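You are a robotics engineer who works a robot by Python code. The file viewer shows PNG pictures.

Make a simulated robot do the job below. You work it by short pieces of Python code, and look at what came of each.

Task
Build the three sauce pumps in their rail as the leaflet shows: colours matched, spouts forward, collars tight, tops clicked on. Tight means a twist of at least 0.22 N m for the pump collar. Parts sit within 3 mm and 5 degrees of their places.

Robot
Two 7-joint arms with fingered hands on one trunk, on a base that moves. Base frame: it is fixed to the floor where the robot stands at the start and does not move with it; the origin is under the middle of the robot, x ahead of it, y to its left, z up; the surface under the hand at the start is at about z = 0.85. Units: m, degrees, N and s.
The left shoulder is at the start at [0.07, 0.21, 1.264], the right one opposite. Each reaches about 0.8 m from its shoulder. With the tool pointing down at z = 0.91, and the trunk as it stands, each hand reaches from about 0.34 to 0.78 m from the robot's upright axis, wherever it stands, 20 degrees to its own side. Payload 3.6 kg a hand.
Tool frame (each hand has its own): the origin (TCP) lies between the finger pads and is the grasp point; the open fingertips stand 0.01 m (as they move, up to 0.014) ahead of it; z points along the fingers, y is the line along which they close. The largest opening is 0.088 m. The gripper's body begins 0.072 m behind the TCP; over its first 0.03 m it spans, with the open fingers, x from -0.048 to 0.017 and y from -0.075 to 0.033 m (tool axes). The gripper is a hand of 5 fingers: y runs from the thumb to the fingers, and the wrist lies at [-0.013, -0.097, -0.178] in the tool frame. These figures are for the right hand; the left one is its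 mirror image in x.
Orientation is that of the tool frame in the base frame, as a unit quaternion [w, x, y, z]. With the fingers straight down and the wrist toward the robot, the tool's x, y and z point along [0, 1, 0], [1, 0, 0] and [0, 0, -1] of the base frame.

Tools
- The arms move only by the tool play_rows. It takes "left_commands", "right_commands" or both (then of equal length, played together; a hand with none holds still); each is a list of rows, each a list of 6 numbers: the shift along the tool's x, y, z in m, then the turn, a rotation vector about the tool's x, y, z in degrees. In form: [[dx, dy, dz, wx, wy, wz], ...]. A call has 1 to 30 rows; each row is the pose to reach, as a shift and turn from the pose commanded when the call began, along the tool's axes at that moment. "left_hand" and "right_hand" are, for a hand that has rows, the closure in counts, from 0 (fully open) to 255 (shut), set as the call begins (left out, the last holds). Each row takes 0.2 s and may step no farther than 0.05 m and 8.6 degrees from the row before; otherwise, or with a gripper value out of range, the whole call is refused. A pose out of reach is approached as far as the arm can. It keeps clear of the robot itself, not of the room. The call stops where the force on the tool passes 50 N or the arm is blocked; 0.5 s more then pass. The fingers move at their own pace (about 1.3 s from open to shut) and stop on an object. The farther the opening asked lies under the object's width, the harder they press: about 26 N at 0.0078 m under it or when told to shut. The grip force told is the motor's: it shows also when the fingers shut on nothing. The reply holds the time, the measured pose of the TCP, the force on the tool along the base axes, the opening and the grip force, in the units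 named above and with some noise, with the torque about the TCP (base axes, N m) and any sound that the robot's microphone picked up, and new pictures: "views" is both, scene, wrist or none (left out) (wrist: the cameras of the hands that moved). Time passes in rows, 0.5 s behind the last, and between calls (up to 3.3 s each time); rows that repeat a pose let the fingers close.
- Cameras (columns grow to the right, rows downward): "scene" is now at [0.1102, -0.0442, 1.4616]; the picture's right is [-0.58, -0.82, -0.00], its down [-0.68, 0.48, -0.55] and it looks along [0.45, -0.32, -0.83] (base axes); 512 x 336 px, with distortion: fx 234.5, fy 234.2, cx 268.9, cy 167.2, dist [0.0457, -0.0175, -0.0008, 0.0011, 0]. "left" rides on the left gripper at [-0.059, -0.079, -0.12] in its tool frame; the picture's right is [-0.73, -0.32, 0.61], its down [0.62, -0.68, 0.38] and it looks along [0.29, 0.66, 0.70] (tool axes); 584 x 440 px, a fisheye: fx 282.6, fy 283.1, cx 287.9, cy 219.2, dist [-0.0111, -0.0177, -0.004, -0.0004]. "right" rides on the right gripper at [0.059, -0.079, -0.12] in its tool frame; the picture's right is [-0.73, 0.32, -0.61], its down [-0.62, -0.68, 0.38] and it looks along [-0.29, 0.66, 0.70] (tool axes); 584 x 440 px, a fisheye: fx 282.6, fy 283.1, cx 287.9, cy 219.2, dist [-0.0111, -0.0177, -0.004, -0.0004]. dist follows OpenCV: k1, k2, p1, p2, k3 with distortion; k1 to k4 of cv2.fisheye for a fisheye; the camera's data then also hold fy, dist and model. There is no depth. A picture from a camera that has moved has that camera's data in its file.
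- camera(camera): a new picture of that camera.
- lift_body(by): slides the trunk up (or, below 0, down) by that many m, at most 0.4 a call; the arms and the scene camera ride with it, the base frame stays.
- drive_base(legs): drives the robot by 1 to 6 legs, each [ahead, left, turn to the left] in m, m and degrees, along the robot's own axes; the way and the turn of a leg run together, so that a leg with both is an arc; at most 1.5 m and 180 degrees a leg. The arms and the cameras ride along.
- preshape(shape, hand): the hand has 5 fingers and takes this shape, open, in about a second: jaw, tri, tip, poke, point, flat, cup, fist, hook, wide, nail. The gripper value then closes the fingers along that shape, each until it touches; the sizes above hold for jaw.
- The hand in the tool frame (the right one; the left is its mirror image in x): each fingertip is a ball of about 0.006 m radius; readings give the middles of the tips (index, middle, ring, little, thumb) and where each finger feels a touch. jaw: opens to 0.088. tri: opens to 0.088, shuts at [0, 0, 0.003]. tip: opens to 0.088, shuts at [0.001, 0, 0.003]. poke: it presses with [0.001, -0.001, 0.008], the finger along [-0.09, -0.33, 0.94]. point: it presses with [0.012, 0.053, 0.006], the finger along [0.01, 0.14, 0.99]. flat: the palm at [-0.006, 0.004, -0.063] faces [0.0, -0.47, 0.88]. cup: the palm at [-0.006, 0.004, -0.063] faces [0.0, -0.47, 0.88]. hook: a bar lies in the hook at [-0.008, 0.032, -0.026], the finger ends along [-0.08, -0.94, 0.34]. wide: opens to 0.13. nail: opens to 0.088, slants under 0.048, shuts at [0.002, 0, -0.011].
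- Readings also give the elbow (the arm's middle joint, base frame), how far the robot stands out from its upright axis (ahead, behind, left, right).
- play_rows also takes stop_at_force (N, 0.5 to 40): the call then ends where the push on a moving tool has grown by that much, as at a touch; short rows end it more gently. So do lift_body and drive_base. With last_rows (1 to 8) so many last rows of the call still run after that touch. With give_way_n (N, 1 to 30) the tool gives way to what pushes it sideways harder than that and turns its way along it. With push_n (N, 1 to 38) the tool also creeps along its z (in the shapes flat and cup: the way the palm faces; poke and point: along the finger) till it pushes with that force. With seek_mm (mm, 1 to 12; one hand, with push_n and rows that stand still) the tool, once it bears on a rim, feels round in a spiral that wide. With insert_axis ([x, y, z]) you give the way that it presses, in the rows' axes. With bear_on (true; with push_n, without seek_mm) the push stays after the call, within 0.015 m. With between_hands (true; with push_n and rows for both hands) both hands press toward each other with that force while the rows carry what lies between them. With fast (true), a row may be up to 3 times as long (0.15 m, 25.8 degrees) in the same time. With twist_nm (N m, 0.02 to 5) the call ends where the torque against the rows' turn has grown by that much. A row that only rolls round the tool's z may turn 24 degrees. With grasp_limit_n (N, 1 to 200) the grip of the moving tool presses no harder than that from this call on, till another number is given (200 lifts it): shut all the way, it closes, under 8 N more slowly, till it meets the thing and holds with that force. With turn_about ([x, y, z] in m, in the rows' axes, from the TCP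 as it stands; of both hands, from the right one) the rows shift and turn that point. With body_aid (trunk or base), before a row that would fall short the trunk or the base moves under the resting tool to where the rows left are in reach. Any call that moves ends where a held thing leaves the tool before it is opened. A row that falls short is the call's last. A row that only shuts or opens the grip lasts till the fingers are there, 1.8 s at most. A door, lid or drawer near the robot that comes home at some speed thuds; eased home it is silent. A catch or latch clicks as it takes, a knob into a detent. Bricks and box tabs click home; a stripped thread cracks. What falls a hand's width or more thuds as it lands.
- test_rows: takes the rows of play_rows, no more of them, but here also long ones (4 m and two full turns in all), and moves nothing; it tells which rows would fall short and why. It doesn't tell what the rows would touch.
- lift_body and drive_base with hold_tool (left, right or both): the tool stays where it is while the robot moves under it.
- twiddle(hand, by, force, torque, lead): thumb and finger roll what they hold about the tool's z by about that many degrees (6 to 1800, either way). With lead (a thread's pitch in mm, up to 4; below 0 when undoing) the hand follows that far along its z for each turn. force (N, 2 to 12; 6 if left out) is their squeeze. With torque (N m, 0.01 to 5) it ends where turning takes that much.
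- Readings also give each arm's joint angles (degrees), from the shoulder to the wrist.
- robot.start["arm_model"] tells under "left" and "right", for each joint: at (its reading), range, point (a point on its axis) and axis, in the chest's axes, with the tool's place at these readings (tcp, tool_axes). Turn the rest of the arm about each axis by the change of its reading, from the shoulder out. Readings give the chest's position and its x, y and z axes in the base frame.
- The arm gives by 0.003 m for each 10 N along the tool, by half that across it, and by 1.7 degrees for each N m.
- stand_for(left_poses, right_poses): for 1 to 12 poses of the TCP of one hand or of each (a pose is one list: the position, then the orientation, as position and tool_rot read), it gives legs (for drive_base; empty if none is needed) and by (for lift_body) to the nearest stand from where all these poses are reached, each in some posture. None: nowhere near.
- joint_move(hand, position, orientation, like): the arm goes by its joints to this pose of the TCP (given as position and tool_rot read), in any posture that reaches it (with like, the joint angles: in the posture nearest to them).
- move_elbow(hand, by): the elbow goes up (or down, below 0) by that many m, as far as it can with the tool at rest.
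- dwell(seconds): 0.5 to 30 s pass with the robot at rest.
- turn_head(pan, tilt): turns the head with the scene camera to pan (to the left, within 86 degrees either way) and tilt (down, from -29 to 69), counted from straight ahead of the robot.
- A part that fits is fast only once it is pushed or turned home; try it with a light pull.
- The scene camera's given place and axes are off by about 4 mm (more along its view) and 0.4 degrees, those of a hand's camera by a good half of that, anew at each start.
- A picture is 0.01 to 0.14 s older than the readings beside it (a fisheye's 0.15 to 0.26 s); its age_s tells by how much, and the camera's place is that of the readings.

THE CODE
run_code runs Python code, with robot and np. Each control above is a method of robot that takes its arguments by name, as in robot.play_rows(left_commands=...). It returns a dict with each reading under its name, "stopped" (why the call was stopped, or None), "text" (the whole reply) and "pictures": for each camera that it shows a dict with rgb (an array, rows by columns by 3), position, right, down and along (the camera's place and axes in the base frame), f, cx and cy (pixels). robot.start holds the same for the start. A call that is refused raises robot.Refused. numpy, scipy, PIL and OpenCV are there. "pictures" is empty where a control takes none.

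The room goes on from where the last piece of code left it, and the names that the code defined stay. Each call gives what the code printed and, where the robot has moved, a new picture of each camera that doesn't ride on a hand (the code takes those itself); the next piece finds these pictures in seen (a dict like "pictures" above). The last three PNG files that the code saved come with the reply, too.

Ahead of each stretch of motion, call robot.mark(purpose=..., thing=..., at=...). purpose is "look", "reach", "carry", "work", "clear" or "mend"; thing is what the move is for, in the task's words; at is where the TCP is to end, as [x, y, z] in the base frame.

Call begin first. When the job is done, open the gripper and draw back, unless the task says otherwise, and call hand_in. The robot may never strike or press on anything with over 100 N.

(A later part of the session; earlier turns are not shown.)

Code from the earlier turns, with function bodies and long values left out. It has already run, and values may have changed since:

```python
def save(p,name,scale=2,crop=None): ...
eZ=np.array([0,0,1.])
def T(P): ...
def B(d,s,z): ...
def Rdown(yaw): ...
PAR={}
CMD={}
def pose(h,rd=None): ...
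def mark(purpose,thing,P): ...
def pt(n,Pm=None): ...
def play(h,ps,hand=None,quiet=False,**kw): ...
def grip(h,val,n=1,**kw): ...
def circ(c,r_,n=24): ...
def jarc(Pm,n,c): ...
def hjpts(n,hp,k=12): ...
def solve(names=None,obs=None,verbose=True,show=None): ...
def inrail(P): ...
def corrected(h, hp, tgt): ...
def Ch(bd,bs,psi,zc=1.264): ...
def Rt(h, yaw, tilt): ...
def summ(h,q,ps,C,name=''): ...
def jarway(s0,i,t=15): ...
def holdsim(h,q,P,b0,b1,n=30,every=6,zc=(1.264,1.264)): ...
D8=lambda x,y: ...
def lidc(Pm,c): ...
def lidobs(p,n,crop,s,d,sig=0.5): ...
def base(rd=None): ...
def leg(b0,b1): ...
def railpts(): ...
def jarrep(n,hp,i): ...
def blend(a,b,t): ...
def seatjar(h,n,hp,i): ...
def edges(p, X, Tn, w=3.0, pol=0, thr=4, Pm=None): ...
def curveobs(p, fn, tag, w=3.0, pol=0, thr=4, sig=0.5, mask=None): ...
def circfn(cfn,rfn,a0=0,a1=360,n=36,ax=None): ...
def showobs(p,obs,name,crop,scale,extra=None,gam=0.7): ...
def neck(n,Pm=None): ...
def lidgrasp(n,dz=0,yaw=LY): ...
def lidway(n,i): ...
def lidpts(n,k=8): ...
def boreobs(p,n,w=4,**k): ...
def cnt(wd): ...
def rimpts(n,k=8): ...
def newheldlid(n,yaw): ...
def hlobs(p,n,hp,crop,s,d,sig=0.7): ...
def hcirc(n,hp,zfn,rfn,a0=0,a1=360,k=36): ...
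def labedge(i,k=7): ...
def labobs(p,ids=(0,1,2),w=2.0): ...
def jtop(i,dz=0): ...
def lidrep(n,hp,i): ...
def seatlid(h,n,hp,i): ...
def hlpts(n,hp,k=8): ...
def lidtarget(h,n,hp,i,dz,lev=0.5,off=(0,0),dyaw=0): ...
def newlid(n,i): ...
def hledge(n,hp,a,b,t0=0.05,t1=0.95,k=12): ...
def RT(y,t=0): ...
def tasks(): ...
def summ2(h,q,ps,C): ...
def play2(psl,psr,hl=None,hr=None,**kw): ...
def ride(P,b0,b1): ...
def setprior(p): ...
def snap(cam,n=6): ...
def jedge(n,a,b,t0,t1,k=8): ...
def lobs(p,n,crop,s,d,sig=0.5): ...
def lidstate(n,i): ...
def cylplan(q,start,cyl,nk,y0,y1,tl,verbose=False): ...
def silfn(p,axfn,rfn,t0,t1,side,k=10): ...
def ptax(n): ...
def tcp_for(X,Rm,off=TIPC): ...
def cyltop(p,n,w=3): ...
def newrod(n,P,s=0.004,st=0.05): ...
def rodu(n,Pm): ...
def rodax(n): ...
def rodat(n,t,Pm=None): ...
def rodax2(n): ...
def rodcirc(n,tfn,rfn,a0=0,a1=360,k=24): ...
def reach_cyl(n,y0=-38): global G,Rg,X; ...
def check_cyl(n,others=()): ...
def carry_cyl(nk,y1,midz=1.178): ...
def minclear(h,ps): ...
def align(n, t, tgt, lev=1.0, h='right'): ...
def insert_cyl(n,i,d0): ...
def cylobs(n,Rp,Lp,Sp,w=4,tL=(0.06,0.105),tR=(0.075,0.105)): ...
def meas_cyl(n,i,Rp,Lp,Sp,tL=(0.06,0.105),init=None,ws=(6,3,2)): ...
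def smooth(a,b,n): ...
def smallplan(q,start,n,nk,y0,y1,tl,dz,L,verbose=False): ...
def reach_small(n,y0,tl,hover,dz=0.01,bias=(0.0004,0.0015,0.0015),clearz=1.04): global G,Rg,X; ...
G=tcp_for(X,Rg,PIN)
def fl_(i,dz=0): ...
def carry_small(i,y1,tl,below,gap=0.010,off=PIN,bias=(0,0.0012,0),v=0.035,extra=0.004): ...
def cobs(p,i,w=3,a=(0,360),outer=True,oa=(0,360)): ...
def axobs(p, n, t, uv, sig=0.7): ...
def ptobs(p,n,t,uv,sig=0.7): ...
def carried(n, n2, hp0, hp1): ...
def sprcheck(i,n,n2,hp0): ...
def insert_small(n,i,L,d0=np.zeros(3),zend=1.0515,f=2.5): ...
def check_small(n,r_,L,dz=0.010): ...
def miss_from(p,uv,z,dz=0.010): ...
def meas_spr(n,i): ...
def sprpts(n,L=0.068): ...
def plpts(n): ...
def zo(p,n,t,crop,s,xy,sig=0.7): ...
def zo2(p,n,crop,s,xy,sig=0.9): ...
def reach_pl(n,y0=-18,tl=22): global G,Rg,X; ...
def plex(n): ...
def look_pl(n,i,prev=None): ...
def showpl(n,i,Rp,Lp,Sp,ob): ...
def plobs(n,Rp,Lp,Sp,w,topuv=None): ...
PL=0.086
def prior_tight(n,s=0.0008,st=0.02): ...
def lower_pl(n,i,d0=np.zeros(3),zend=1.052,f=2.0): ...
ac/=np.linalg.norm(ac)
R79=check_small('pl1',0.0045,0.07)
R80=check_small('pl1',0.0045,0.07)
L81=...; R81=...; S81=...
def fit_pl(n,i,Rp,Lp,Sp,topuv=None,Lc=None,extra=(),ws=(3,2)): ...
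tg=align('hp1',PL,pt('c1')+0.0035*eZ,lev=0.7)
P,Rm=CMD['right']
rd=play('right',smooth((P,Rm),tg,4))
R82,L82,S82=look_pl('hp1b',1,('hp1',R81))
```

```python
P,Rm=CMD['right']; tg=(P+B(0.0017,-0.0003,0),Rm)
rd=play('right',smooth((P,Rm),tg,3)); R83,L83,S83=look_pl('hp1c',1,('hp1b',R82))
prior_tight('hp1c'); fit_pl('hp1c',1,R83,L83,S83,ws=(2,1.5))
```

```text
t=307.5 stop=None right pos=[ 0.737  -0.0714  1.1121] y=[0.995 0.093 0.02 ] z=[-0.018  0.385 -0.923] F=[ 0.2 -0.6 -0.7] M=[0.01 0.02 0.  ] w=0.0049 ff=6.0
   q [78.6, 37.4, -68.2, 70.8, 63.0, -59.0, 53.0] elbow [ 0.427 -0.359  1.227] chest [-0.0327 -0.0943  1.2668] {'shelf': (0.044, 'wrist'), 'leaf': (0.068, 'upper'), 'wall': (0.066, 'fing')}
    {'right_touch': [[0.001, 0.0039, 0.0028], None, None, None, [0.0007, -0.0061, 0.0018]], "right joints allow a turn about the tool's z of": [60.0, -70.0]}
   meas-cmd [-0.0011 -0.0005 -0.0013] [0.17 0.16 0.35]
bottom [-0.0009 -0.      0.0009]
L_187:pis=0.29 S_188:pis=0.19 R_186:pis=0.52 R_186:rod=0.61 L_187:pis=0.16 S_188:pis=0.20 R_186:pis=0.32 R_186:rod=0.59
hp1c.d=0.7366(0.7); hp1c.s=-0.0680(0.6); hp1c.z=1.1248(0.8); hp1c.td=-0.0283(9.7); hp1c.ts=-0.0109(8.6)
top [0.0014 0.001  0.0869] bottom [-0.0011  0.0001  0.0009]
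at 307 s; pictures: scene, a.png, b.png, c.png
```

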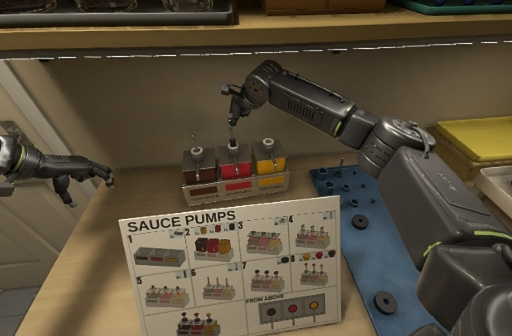

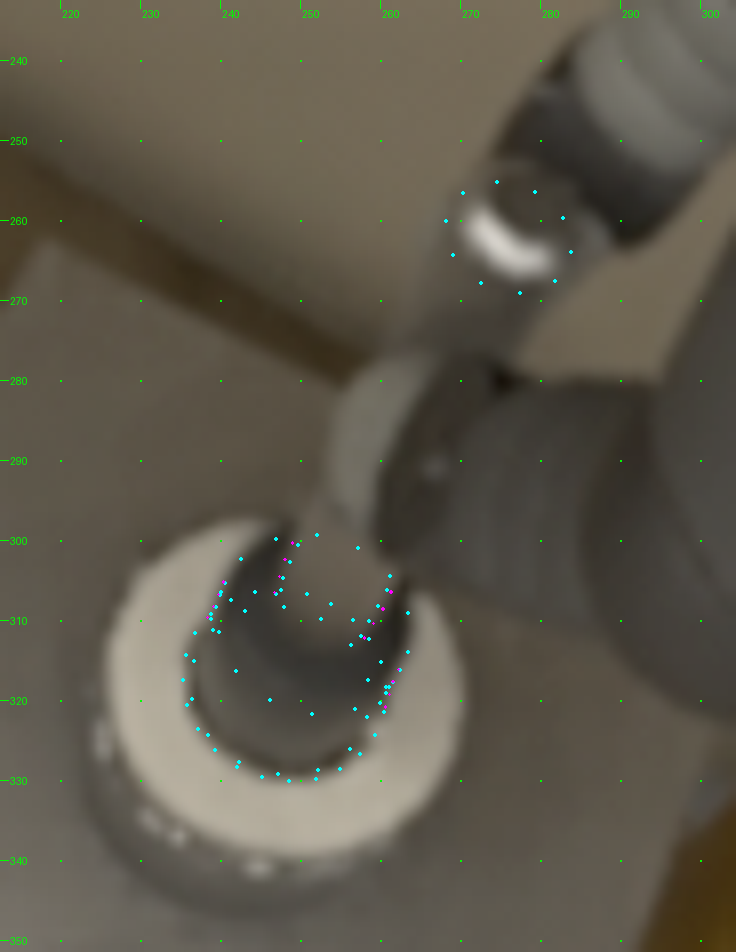

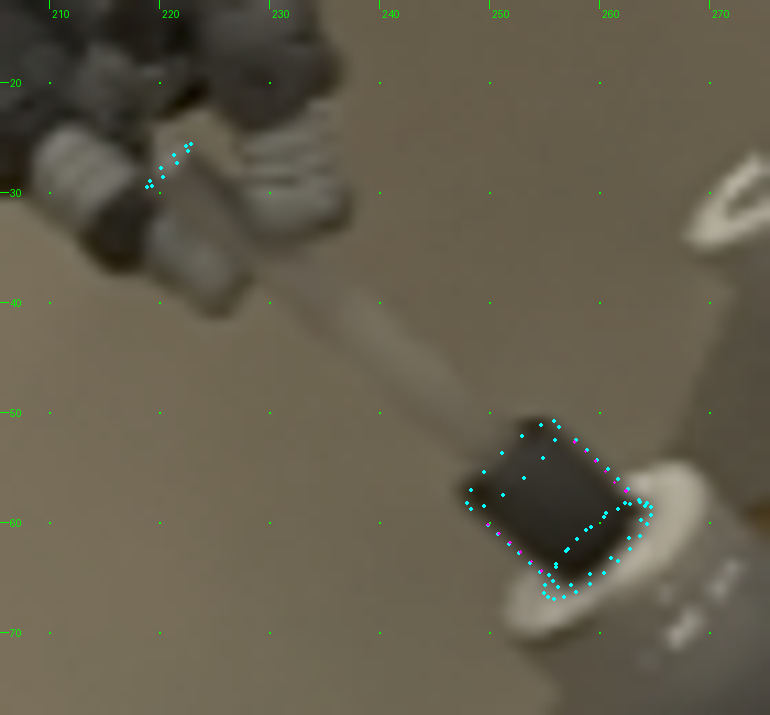

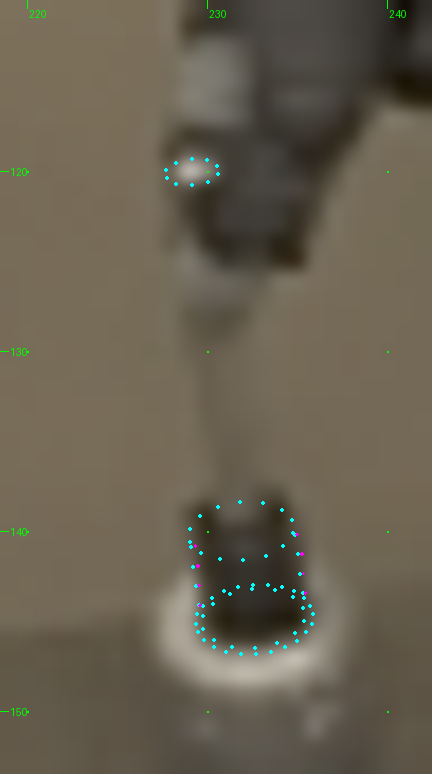

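```python
PAR['hp1c.z']+=0.001
z0=pose('right')[0][2]; rd=lower_pl('hp1c',1,B(0.0005,0,0),zend=1.072)
if z0-pose('right')[0][2]>0.025:
    mark('clear','plunger',CMD['right'][0]); rd=grip('right',cnt(0.032),2)
R84=snap('right'); L84=snap('left'); S84=snap('scene')
ex=np.vstack([circ(pt('c%d'%i)+0.053*eZ,0.0042,10) for i in(0,1)])
showobs(R84,[],'a.png',(220,230,320,340),8,ex); showobs(L84,[],'b.png',(195,15,290,135),8,ex)
```

```text
t=310.4 stop=stopped in row 12 (right hand): the force on the tool changed by as much as was asked; the commanded pose now lies on the row's line, as far along as the tool got right pos=[ 0.7377 -0.0724  1.0784] y=[0.995 0.093 0.02 ] z=[-0.018  0.385 -0.923] F=[-0.5  0.1  1.3] M=[ 0.03  0.02 -0.02] w=0.0041 ff=5.8
   q [75.0, 37.3, -68.3, 70.3, 61.1, -55.5, 53.1] elbow [ 0.427 -0.359  1.21 ] chest [-0.0329 -0.0942  1.2668] {'shelf': (0.078, 'wrist'), 'leaf': (0.052, 'fore'), 'wall': (0.066, 'fing')}
    {'right_touch': [[0.0025, 0.0032, 0.0027], None, None, None, [0.0007, -0.0058, 0.003]], "right joints allow a turn about the tool's z of": [70.0, -70.0], 'stopped in row 12 (right hand)': "the force on the tool changed by as much as was asked; the commanded pose now lies on the row's line, as far along as the tool got"}
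   meas-cmd [0. 0. 0.] [0. 0. 0.]
went down 0.0337 gap was 0.0019
t=312.4 stop=None right pos=[ 0.7377 -0.0725  1.0781] y=[0.996 0.092 0.02 ] z=[-0.017  0.382 -0.924] F=[-0.5 -0.1 -0.4] M=[ 0.01 -0.03 -0.03] w=0.0331 ff=0.2
   q [74.9, 37.3, -68.3, 70.4, 61.0, -55.5, 53.2] elbow [ 0.427 -0.359  1.21 ] chest [-0.0329 -0.0942  1.2668] {'shelf': (0.079, 'wrist'), 'leaf': (0.051, 'fore'), 'wall': (0.066, 'fing')}
    {'left_mean force': [-0.05, 0.05, 0.0], 'right_mean force': [-0.19, -0.03, 0.18], "right joints allow a turn about the tool's z of": [70.0, -70.0]}
   meas-cmd [-0.0001 -0.0001 -0.0003] [-0.17 -0.03 -0.07]
at 312 s; pictures: scene, a.png, b.png
```

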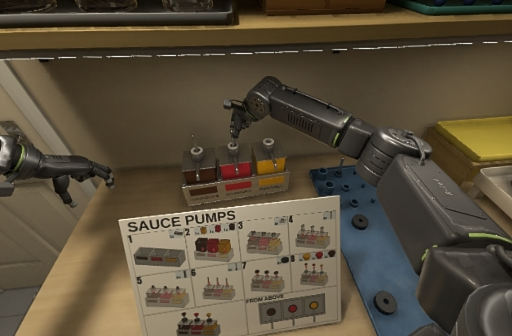

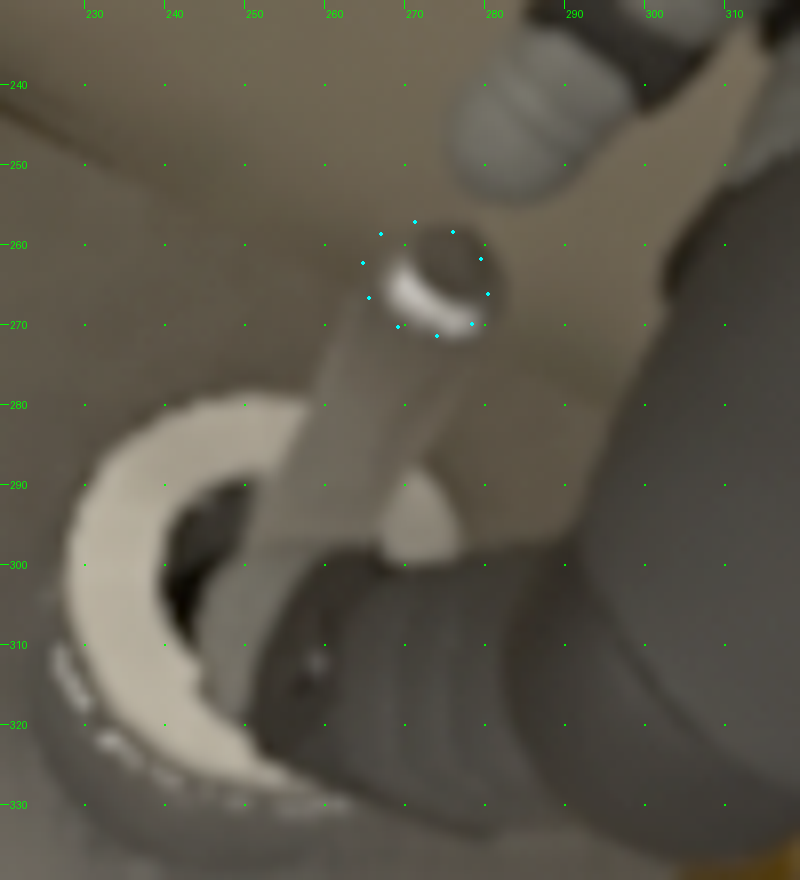

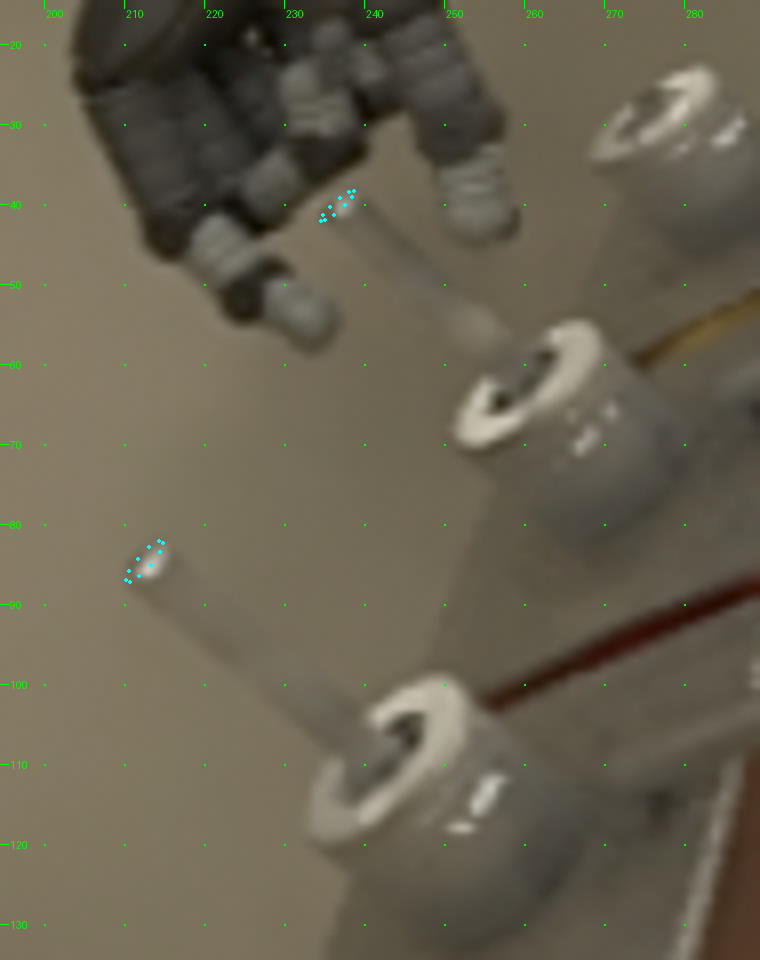

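```python
acr=np.cross(Rdown(-18)[:,1],eZ); sh=T(0.0013*acr); PAR['pl2.d']+=sh[0]; PAR['pl2.s']+=sh[1]; PAR['pl2.z']=0.9405
ps=reach_pl('pl2'); mc=minclear('right',ps); print(mc,[T(p[0]).round(3).tolist() for p in ps])
PAR['pl2.d']-=sh[0]; PAR['pl2.s']-=sh[1]; X=pt('pl2')-0.013*eZ
if mc[0]>0.015 and mc[1]<0.002 and mc[2]>5:
    mark('reach','plunger',G); rd=play('right',ps,cnt(0.028))
    R85=check_small('pl2',0.0045,0.07); print(rd['right_fingertips'])
```

```text
(0.057, np.float64(7.851026047086897e-05), np.float64(23.679677692718023)) [[0.738, -0.085, 1.088], [0.738, -0.106, 1.102], [0.738, -0.136, 1.102], [0.739, -0.169, 1.095], [0.739, -0.201, 1.087], [0.739, -0.233, 1.079], [0.74, -0.266, 1.072], [0.74, -0.298, 1.064], [0.74, -0.33, 1.055], [0.741, -0.359, 1.04], [0.741, -0.386, 1.021], [0.741, -0.413, 1.002], [0.741, -0.44, 0.983], [0.742, -0.449, 0.957], [0.742, -0.449, 0.938], [0.742, -0.449, 0.93]]
t=316.9 stop=None right pos=[ 0.7419 -0.4495  0.9275] y=[ 0.951 -0.309  0.002] z=[ 0.118  0.355 -0.927] F=[-0.1  0.8 -1.5] M=[ 0.   -0.03 -0.03] w=0.0272 ff=0.1
   q [51.1, 63.0, -62.3, 52.7, 86.2, -31.4, 26.8] elbow [ 0.34  -0.488  1.177] chest [-0.0348 -0.0948  1.2664] {'shelf': (0.181, 'fore'), 'leaf': (0.144, 'fore'), 'wall': (0.072, 'fing')}
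    {"right joints allow a turn about the tool's z of": [70.0, 0.0]}
   meas-cmd [ 0.0004 -0.0005 -0.0023] [-0.05 -0.12 -0.02]
by pose: along y -0.0019 across -0.0006 z 0.0025
[[-0.0001, 0.0197, 0.0043], [-0.007, -0.0027, -0.0398], [-0.0208, -0.006, -0.0458], [-0.0314, -0.0073, -0.0518], [0.0002, -0.0211, 0.0032]]
at 317 s; pictures: scene, a.png
```

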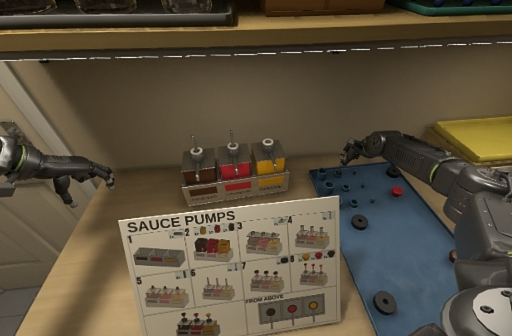

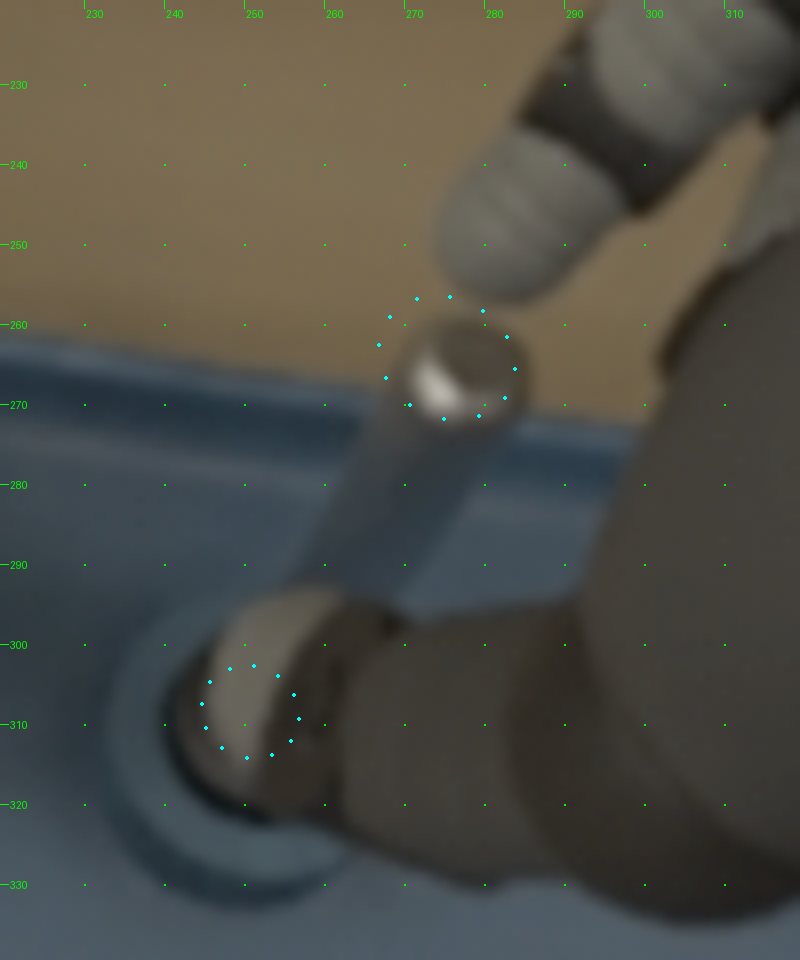

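```python
m=miss_from(R85,(277.4,266),0.940,0.013)
rd=grip('right',255,4,grasp_limit_n=6); print(rd['right_fingertips'])
R86=snap('right'); save(R86,'a.png',8,(220,220,320,340))
if rd['right_touch'][0] and rd['right_touch'][4] and abs(rd['right_touch'][0][0]-rd['right_touch'][4][0])<0.003 and abs(rd['right_touch'][0][0]+rd['right_touch'][4][0])<0.004:
    ps=carry_small(2,0,22,0.072,gap=0.008,bias=(0.002,0.0,0),extra=0.004); mc=minclear('right',ps); print(mc,[T(p[0]).round(3).tolist() for p in ps[-8:]])
    if mc[0]>0.012 and mc[1]<0.002 and mc[2]>5:
        mark('carry','plunger',fl_(2,0.04)); rd=play('right',ps); print(rd['right_fingertips'])
        R87,L87,S87=look_pl('hp2',2); PAR['hp2.z']+=0.002; prior_tight('hp2',0.0015,0.05); fit_pl('hp2',2,R87,L87,S87,None,ws=(4,2.5,1.5))
```

```text
by picture: along y -0.0021 across 0.0007 z 0.002
t=319.3 stop=None right pos=[ 0.7422 -0.4492  0.9279] y=[ 0.951 -0.309  0.002] z=[ 0.118  0.355 -0.927] F=[0.4 1.4 0.4] M=[ 0.   -0.03  0.  ] w=0.0004 ff=3.2
   q [51.2, 63.0, -62.3, 52.6, 86.2, -31.5, 26.8] elbow [ 0.342 -0.487  1.176] chest [-0.0348 -0.0946  1.2664] {'shelf': (0.181, 'fore'), 'leaf': (0.144, 'fore'), 'wall': (0.071, 'fing')}
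    {'left_mean force': [-0.15, 0.09, 0.09], 'right_mean force': [0.09, 0.33, 0.13], "right joints allow a turn about the tool's z of": [70.0, 0.0]}
   meas-cmd [ 0.0007 -0.0001 -0.0019] [-0.05 -0.12 -0.02]
[[0.0017, 0.0014, 0.0034], [-0.0073, -0.0032, -0.0454], [-0.0213, -0.0049, -0.0521], [-0.031, -0.0061, -0.0569], [-0.0008, -0.006, 0.0028]]
Traceback (most recent call last):
  File "code150", line 5, in <module>
    if rd['right_touch'][0] and rd['right_touch'][4] and abs(rd['right_touch'][0][0]-rd['right_touch'][4][0])<0.003 and abs(rd['right_touch'][0][0]+rd['right_touch'][4][0])<0.004:
       ~~^^^^^^^^^^^^^^^
KeyError: 'right_touch'
at 319 s; pictures: scene, a.png
```

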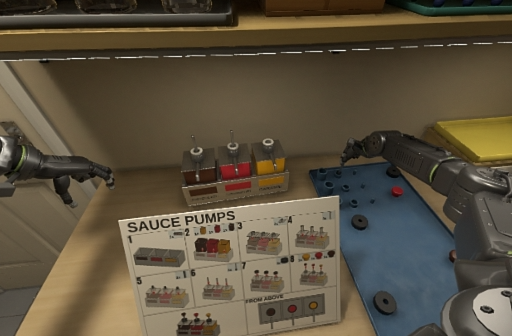

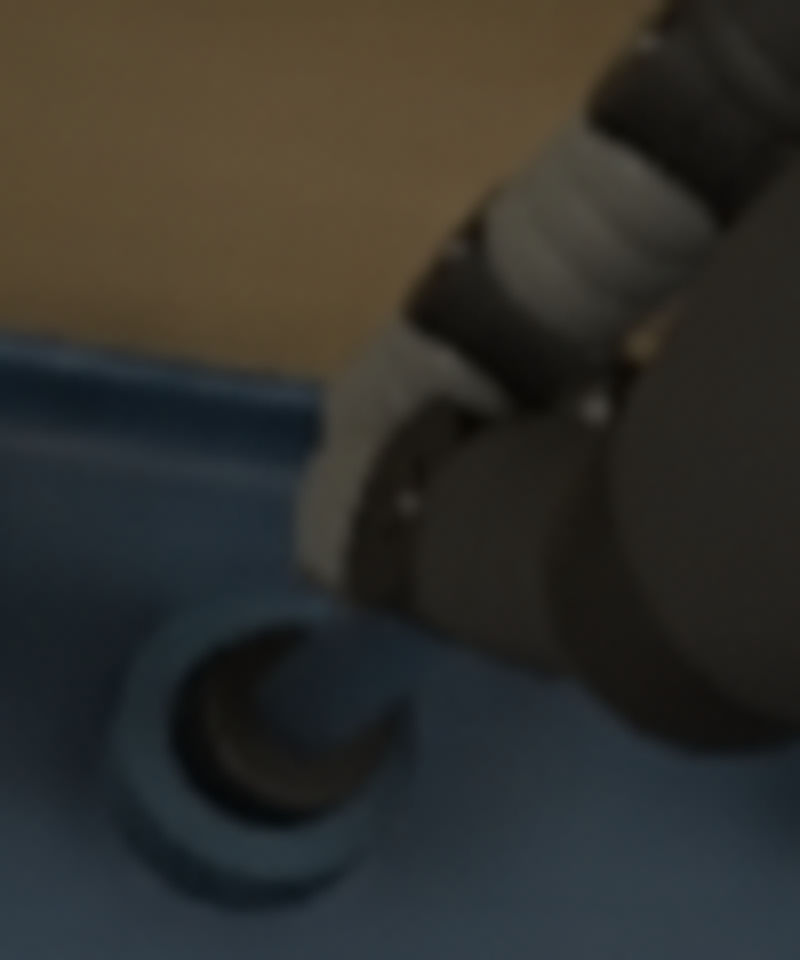

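```python
mark('mend','plunger',CMD['right'][0]); rd=grip('right',cnt(0.030),2)
R87=check_small('pl2',0.0045,0.07); S87=snap('scene'); save(S87,'b.png',12,(320,135,370,190))
```

```text
t=320.7 stop=None right pos=[ 0.7422 -0.4494  0.9278] y=[ 0.951 -0.31   0.003] z=[ 0.119  0.357 -0.927] F=[ 0.4 -0.2  0.6] M=[ 0.   -0.01  0.02] w=0.029 ff=0.0
   q [51.1, 63.0, -62.3, 52.6, 86.2, -31.5, 26.7] elbow [ 0.341 -0.486  1.174] chest [-0.0348 -0.0948  1.2664] {'shelf': (0.182, 'fore'), 'leaf': (0.144, 'fore'), 'wall': (0.071, 'fing')}
    {'left_mean force': [-0.12, -0.28, 0.18], 'right_mean force': [0.05, 0.04, 0.06], "right joints allow a turn about the tool's z of": [70.0, 0.0]}
   meas-cmd [ 0.0006 -0.0004 -0.002 ] [ 0.03 -0.2  -0.03]
by pose: along y -0.0022 across -0.0004 z 0.0022
at 321 s; pictures: scene, a.png, b.png
```

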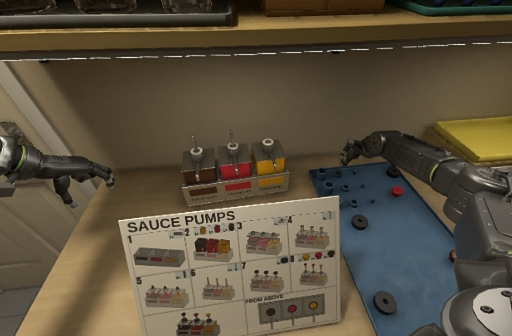

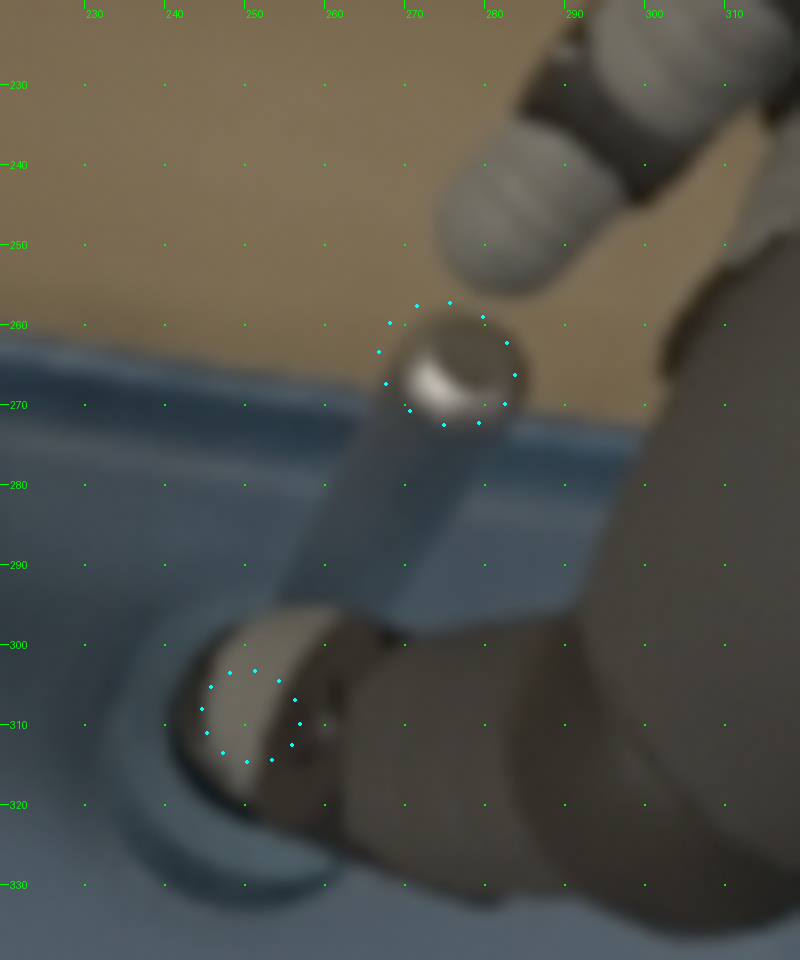

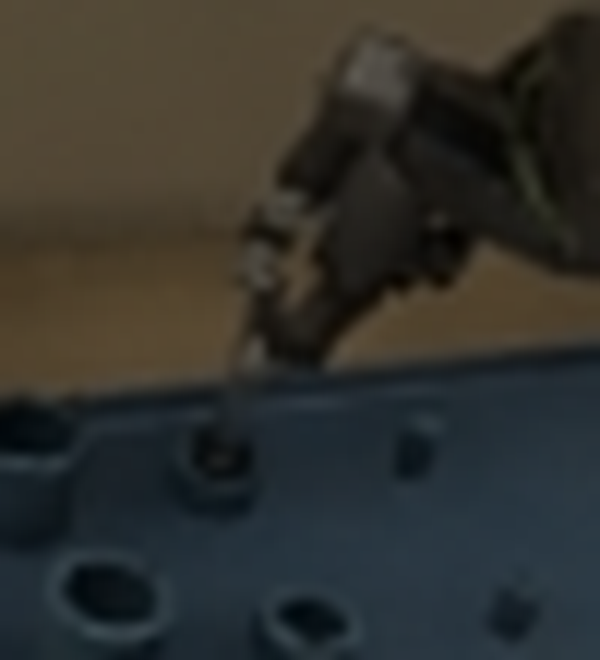

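```python
m=miss_from(R87,(276.8,266.2),0.940,0.013)
P,Rm=CMD['right']; tg=(P+0.0017*ac-0.0026*Rm[:,1]+0.0008*eZ,Rm)
rd=play('right',smooth((P,Rm),tg,3),cnt(0.022)); R88=check_small('pl2',0.0045,0.07); print(rd['right_fingertips'])
```

```text
by picture: along y -0.0022 across 0.0005 z 0.0017
t=322.1 stop=None right pos=[ 0.7382 -0.4482  0.9296] y=[ 0.951 -0.31   0.003] z=[ 0.119  0.357 -0.927] F=[ 0.5 -0.7 -0.3] M=[0.02 0.04 0.01] w=0.0192 ff=0.0
   q [50.8, 63.9, -62.5, 54.1, 85.6, -31.3, 28.0] elbow [ 0.339 -0.493  1.176] chest [-0.0349 -0.0948  1.2664] {'shelf': (0.181, 'fore'), 'leaf': (0.147, 'fore'), 'wall': (0.075, 'fing')}
    {"right joints allow a turn about the tool's z of": [70.0, 0.0]}
   meas-cmd [-0.0004  0.0017 -0.001 ] [ 0.03 -0.2  -0.03]
by pose: along y 0.0012 across -0.0011 z 0.001
[[0.0006, 0.0162, 0.0026], [-0.0079, -0.0031, -0.0388], [-0.0205, -0.0066, -0.0458], [-0.0304, -0.0071, -0.0523], [-0.0001, -0.0173, 0.0035]]
at 322 s; pictures: scene, a.png
```

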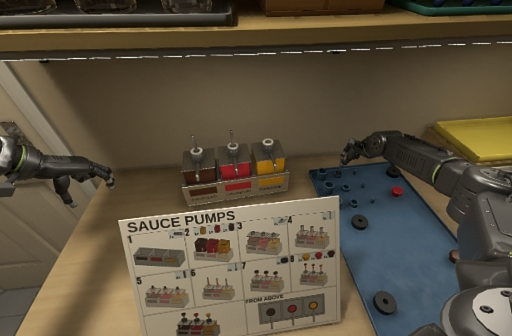

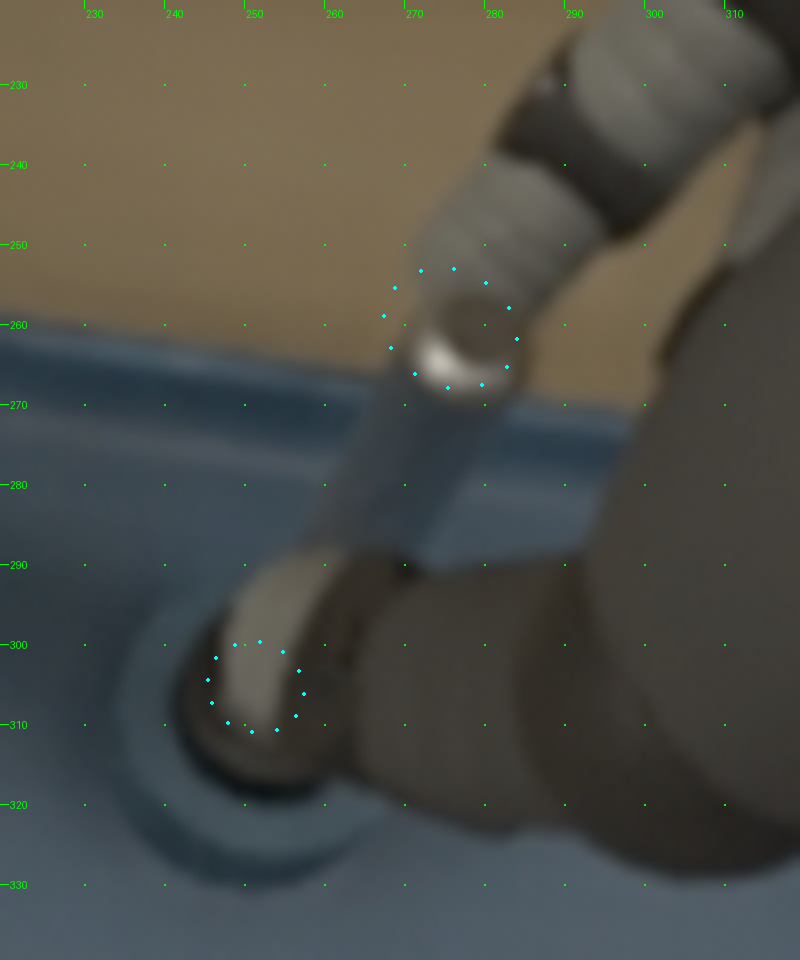

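```python
m=miss_from(R88,(278,262.3),0.940,0.013)
P,Rm=CMD['right']; tg=(P+0.0007*ac,Rm)
rd=play('right',[tg]*4,255,grasp_limit_n=6); print(rd['right_fingertips'])
R89=snap('right'); save(R89,'a.png',8,(220,220,320,340))
```

```text
by picture: along y 0.001 across 0.0004 z 0.0005
t=323.9 stop=None right pos=[ 0.7376 -0.4493  0.9291] y=[ 0.951 -0.31   0.003] z=[ 0.119  0.357 -0.927] F=[-0.9 -0.2  0.3] M=[-0.01  0.02 -0.02] w=0.0037 ff=5.5
   q [50.7, 64.1, -62.4, 54.3, 85.8, -31.2, 28.0] elbow [ 0.338 -0.491  1.179] chest [-0.0348 -0.0948  1.2664] {'shelf': (0.18, 'fore'), 'leaf': (0.148, 'fore'), 'wall': (0.076, 'fing')}
    {'left_mean force': [0.05, 0.02, -0.01], 'right_mean force': [-0.08, -0.2, 0.27], 'right_touch': [[0.0005, 0.0061, 0.0038], None, None, None, [0.0, -0.0041, 0.0029]], "right joints allow a turn about the tool's z of": [70.0, 0.0]}
   meas-cmd [-0.0007  0.0012 -0.0015] [ 0.03 -0.2  -0.03]
[[0.0008, 0.0077, 0.0039], [-0.007, -0.0022, -0.0467], [-0.0207, -0.0067, -0.0523], [-0.0298, -0.0071, -0.0575], [-0.0001, -0.0077, 0.0022]]
at 324 s; pictures: scene, a.png
```

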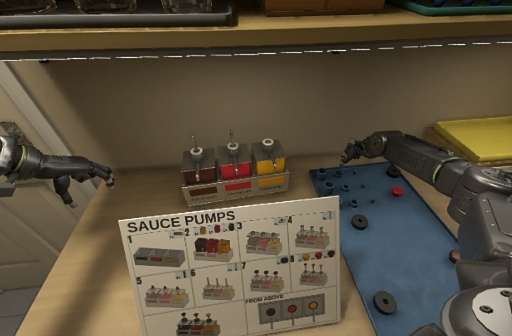

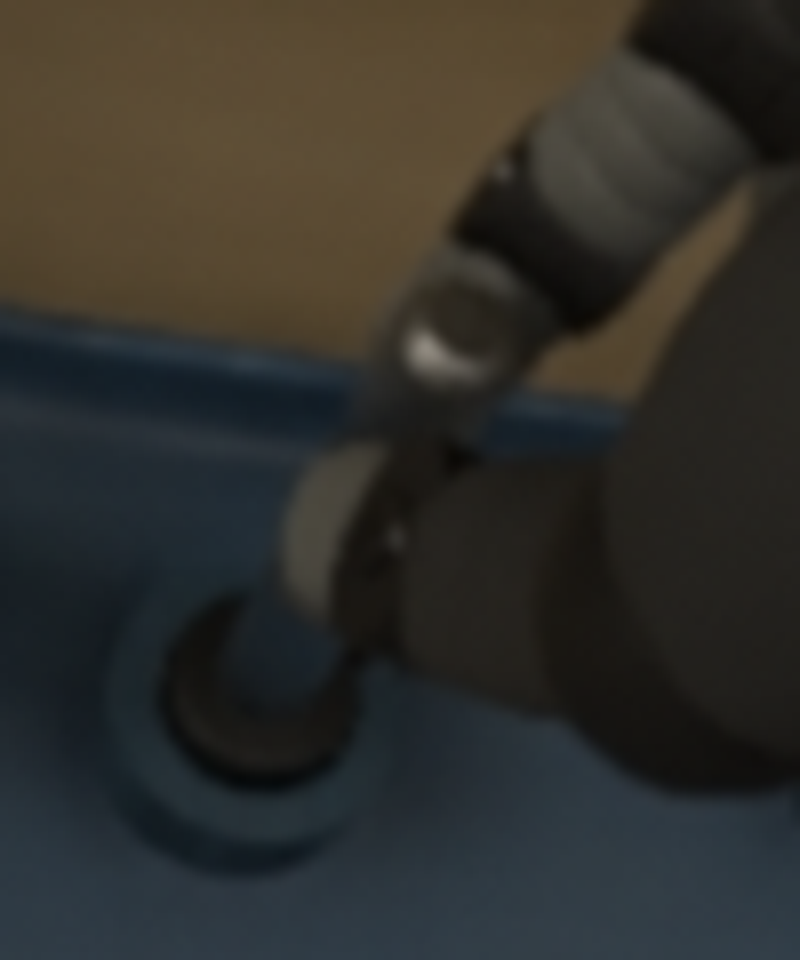

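```python
ps=carry_small(2,0,22,0.073,gap=0.008,bias=(0.002,0.0,0),extra=0.004); mc=minclear('right',ps); print(mc,[T(p[0]).round(3).tolist() for p in ps[-10:]])
if mc[0]>0.012 and mc[1]<0.002 and mc[2]>5:
    mark('carry','plunger',fl_(2,0.04)); rd=play('right',ps); print(rd['right_fingertips'])
    R90,L90,S90=look_pl('hp2',2); PAR['hp2.z']+=0.001; prior_tight('hp2',0.0015,0.05); fit_pl('hp2',2,R90,L90,S90,(277.2,260.7),ws=(4,2.5,1.5))
```

```text
(0.031, np.float64(6.26113195544094e-05), np.float64(19.701790446524015)) [[0.739, -0.427, 1.053], [0.739, -0.398, 1.07], [0.74, -0.369, 1.087], [0.74, -0.339, 1.104], [0.741, -0.309, 1.119], [0.742, -0.277, 1.126], [0.742, -0.243, 1.126], [0.743, -0.212, 1.125], [0.743, -0.191, 1.123], [0.743, -0.181, 1.122]]
t=328.8 stop=None right pos=[ 0.7425 -0.1814  1.1202] y=[1.    0.    0.004] z=[ 0.003  0.379 -0.925] F=[-0.  -0.2 -0.9] M=[ 0.   -0.01 -0.04] w=0.0037 ff=6.8
   q [76.6, 50.4, -64.7, 75.7, 67.2, -60.6, 49.3] elbow [ 0.402 -0.423  1.227] chest [-0.0338 -0.094   1.2658] {'shelf': (0.035, 'wrist'), 'leaf': (0.102, 'fore'), 'wall': (0.063, 'fing')}
    {'right_touch': [[0.0011, 0.0052, 0.0029], None, None, None, [0.0012, -0.0046, 0.0036]], "right joints allow a turn about the tool's z of": [70.0, -70.0]}
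   meas-cmd [-0.001  -0.0003 -0.0021] [ 0.26 -0.22  0.01]
[[0.0008, 0.0077, 0.0039], [-0.0064, -0.0011, -0.0484], [-0.0209, -0.0035, -0.0553], [-0.0312, -0.0047, -0.0587], [0.001, -0.0075, 0.002]]
bottom [0.0035 0.001  0.0059]
L_199:pis=0.14 S_200:pis=0.36 R_198:pis=0.21 R_198:rod=0.56 L_199:pis=0.11 S_200:pis=0.26 R_198:pis=0.14 R_198:rod=0.89 R_198:pt=0.22
hp2.d=0.7438(0.9); hp2.s=-0.1777(0.5); hp2.z=1.1324(1.3); hp2.td=-0.0190(12.3); hp2.ts=-0.0040(6.8)
top [0.0041 0.0016 0.0935] bottom [0.0025 0.0013 0.0075]
at 329 s; pictures: scene, a.png, b.png, c.png
```

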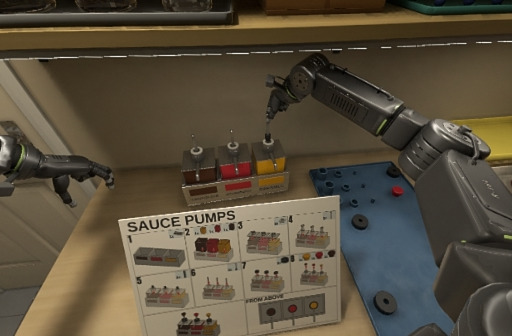

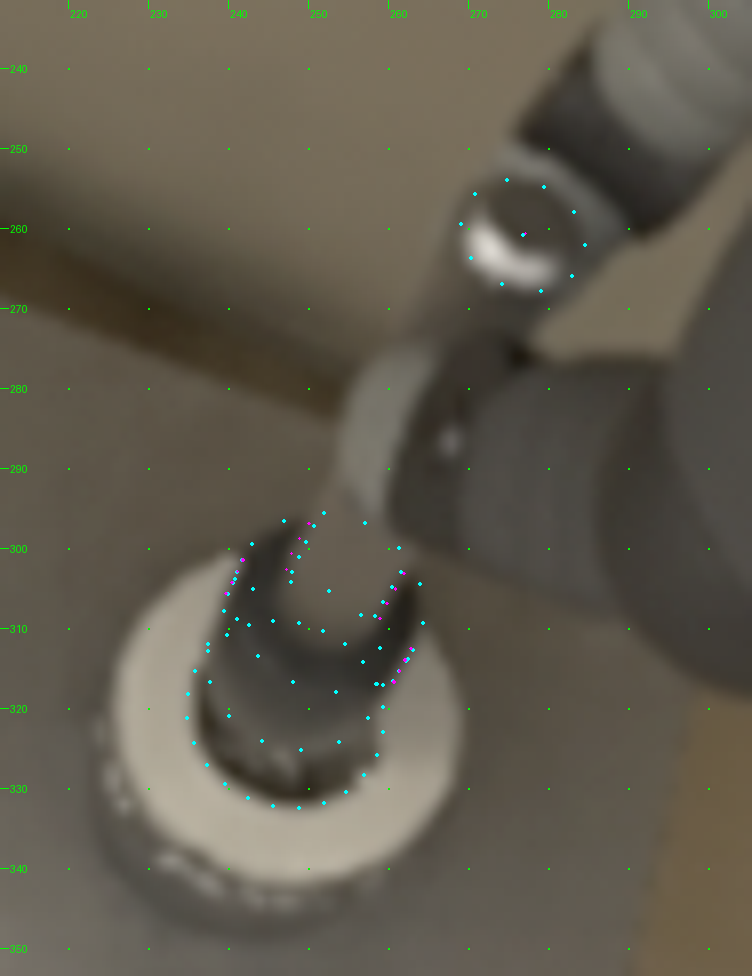

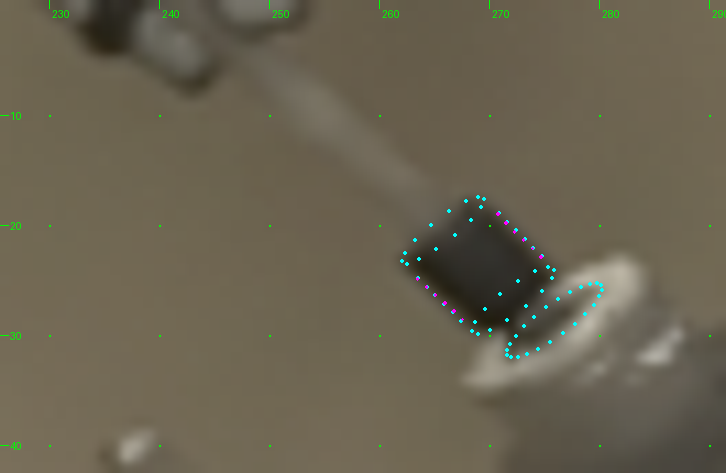

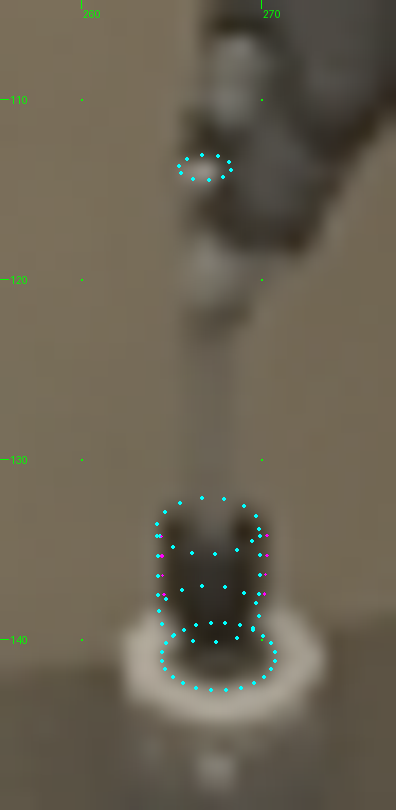

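```python
tg=align('hp2',PL,pt('c2')+0.003*eZ,lev=0.5); P,Rm=CMD['right']; print(T(tg[0]-P))
rd=play('right',smooth((P,Rm),tg,4)); R91,L91,S91=look_pl('hp2b',2,('hp2',R90))
prior_tight('hp2b'); fit_pl('hp2b',2,R91,L91,S91,ws=(2,1.5))
```

```text
[-0.0032 -0.0014 -0.0045]
t=329.9 stop=None right pos=[ 0.7391 -0.1811  1.1169] y=[ 1.    -0.002  0.014] z=[ 0.014  0.377 -0.926] F=[ 0.1  0.9 -0.7] M=[ 0.01 -0.02  0.01] w=0.0044 ff=5.8
   q [75.9, 51.1, -64.7, 77.1, 66.4, -60.0, 50.1] elbow [ 0.401 -0.427  1.225] chest [-0.0338 -0.094   1.2658] {'shelf': (0.039, 'wrist'), 'leaf': (0.102, 'fore'), 'wall': (0.066, 'fing')}
    {'right_touch': [[0.001, 0.0051, 0.0032], None, None, None, [0.0008, -0.004, 0.0027]], "right joints allow a turn about the tool's z of": [70.0, -70.0]}
   meas-cmd [-0.0012  0.0014 -0.0009] [ 0.02 -0.27 -0.1 ]
bottom [ 0.0003 -0.0004  0.0044]
L_202:pis=0.13 S_203:pis=0.10 R_201:pis=0.05 R_201:rod=0.66 L_202:pis=0.14 S_203:pis=0.19 R_201:pis=0.12 R_201:rod=0.61
hp2b.d=0.7407(0.7); hp2b.s=-0.1791(0.6); hp2b.z=1.1294(0.8); hp2b.td=-0.0108(9.7); hp2b.ts=-0.0035(8.6)
top [0.001  0.0002 0.0904] bottom [ 0.0001 -0.0001  0.0044]
at 330 s; pictures: scene, a.png, b.png, c.png
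```

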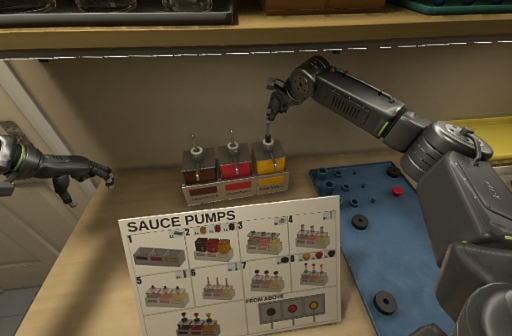

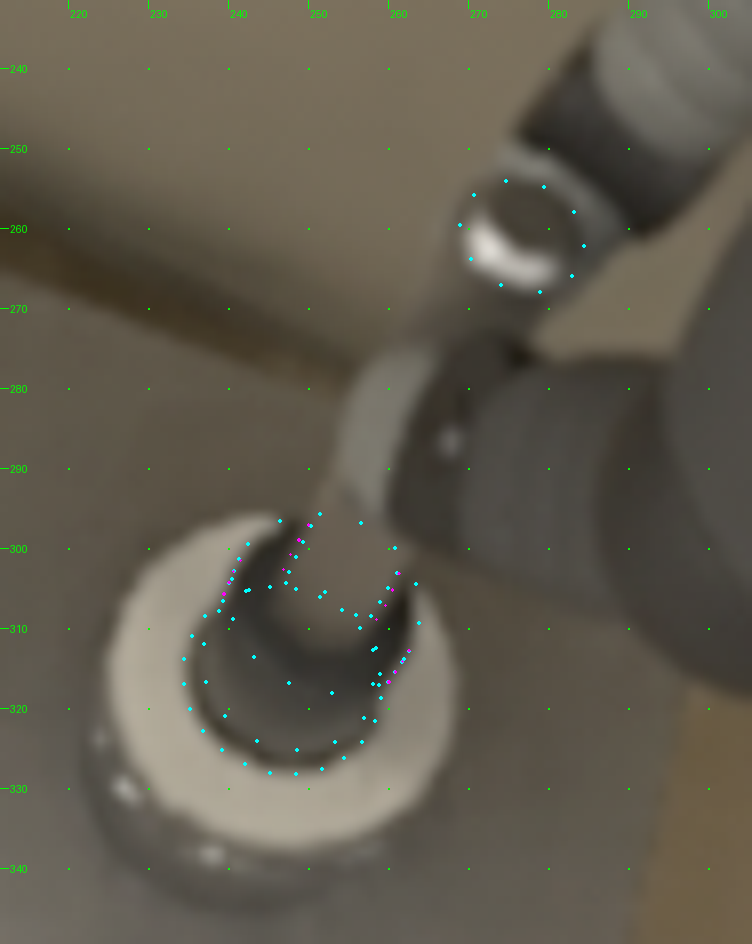

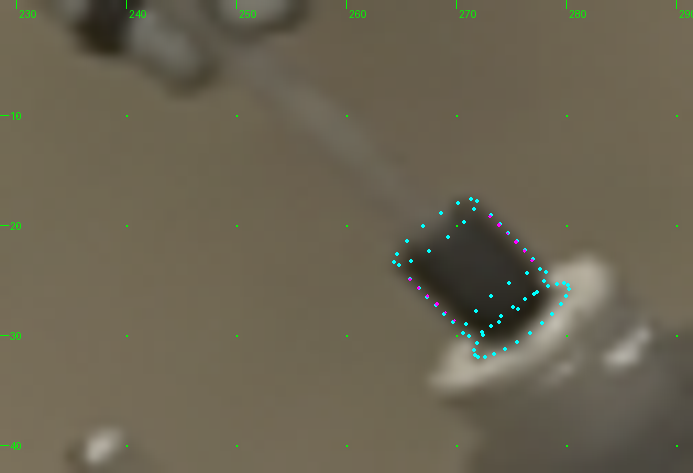

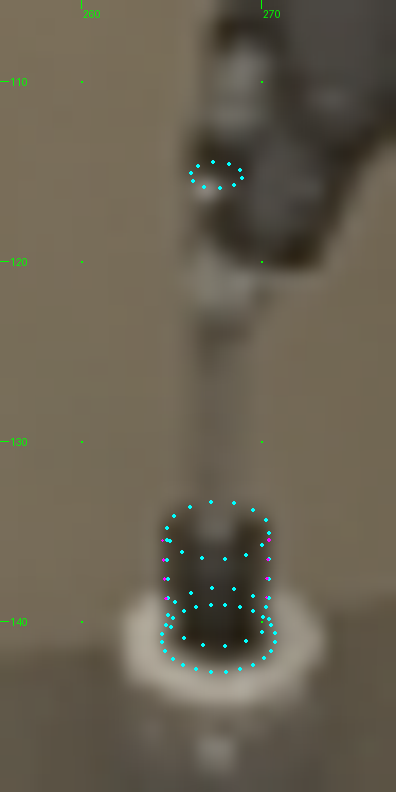

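```python
z0=pose('right')[0][2]; rd=lower_pl('hp2b',2,B(0.0002,0,0),zend=1.074)
if z0-pose('right')[0][2]>0.026:
    mark('clear','plunger',CMD['right'][0]); rd=grip('right',cnt(0.04),2)
R92=snap('right'); L92=snap('left'); S92=snap('scene')
ex=np.vstack([circ(pt('c%d'%i)+0.053*eZ,0.0042,10) for i in(0,1,2)])
showobs(R92,[],'a.png',(220,230,320,340),8,ex); showobs(L92,[],'b.png',(195,0,300,135),7,ex); save(S92,'c.png',6,(110,190,350,336))
```

```text
t=333.0 stop=stopped in row 13 (right hand): the force on the tool changed by as much as was asked; the commanded pose now lies on the row's line, as far along as the tool got right pos=[ 0.7398 -0.1816  1.0805] y=[ 1.    -0.001  0.011] z=[ 0.011  0.376 -0.926] F=[0.8 0.9 1.5] M=[-0.01  0.04 -0.02] w=0.0053 ff=6.4
   q [71.8, 51.0, -64.9, 76.8, 64.6, -56.0, 50.6] elbow [ 0.397 -0.425  1.208] chest [-0.0336 -0.0941  1.2657] {'shelf': (0.075, 'wrist'), 'leaf': (0.084, 'fore'), 'wall': (0.065, 'fing')}
    {'right_touch': [[0.0009, 0.0034, 0.0027], None, None, None, [0.0015, -0.0042, 0.0029]], "right joints allow a turn about the tool's z of": [80.0, -70.0], 'stopped in row 13 (right hand)': "the force on the tool changed by as much as was asked; the commanded pose now lies on the row's line, as far along as the tool got"}
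   meas-cmd [0. 0. 0.] [0. 0. 0.]
went down 0.0364 gap was 0.0044
t=334.8 stop=None right pos=[ 0.7399 -0.1824  1.0825] y=[ 1.    -0.001  0.011] z=[ 0.011  0.376 -0.926] F=[-0.2  0.   0.3] M=[ 0.02 -0.05 -0.01] w=0.0392 ff=0.0
   q [71.7, 51.2, -64.9, 77.0, 64.6, -56.0, 50.7] elbow [ 0.396 -0.428  1.211] chest [-0.034  -0.0939  1.2658] {'shelf': (0.075, 'wrist'), 'leaf': (0.084, 'fore'), 'wall': (0.065, 'fing')}
    {'left_mean force': [0.01, -0.02, 0.02], 'right_mean force': [0.04, -0.06, 0.38], "right joints allow a turn about the tool's z of": [80.0, -70.0]}
   meas-cmd [ 0.0001 -0.0008  0.002 ] [0. 0. 0.]
at 335 s; pictures: scene, a.png, b.png, c.png
```

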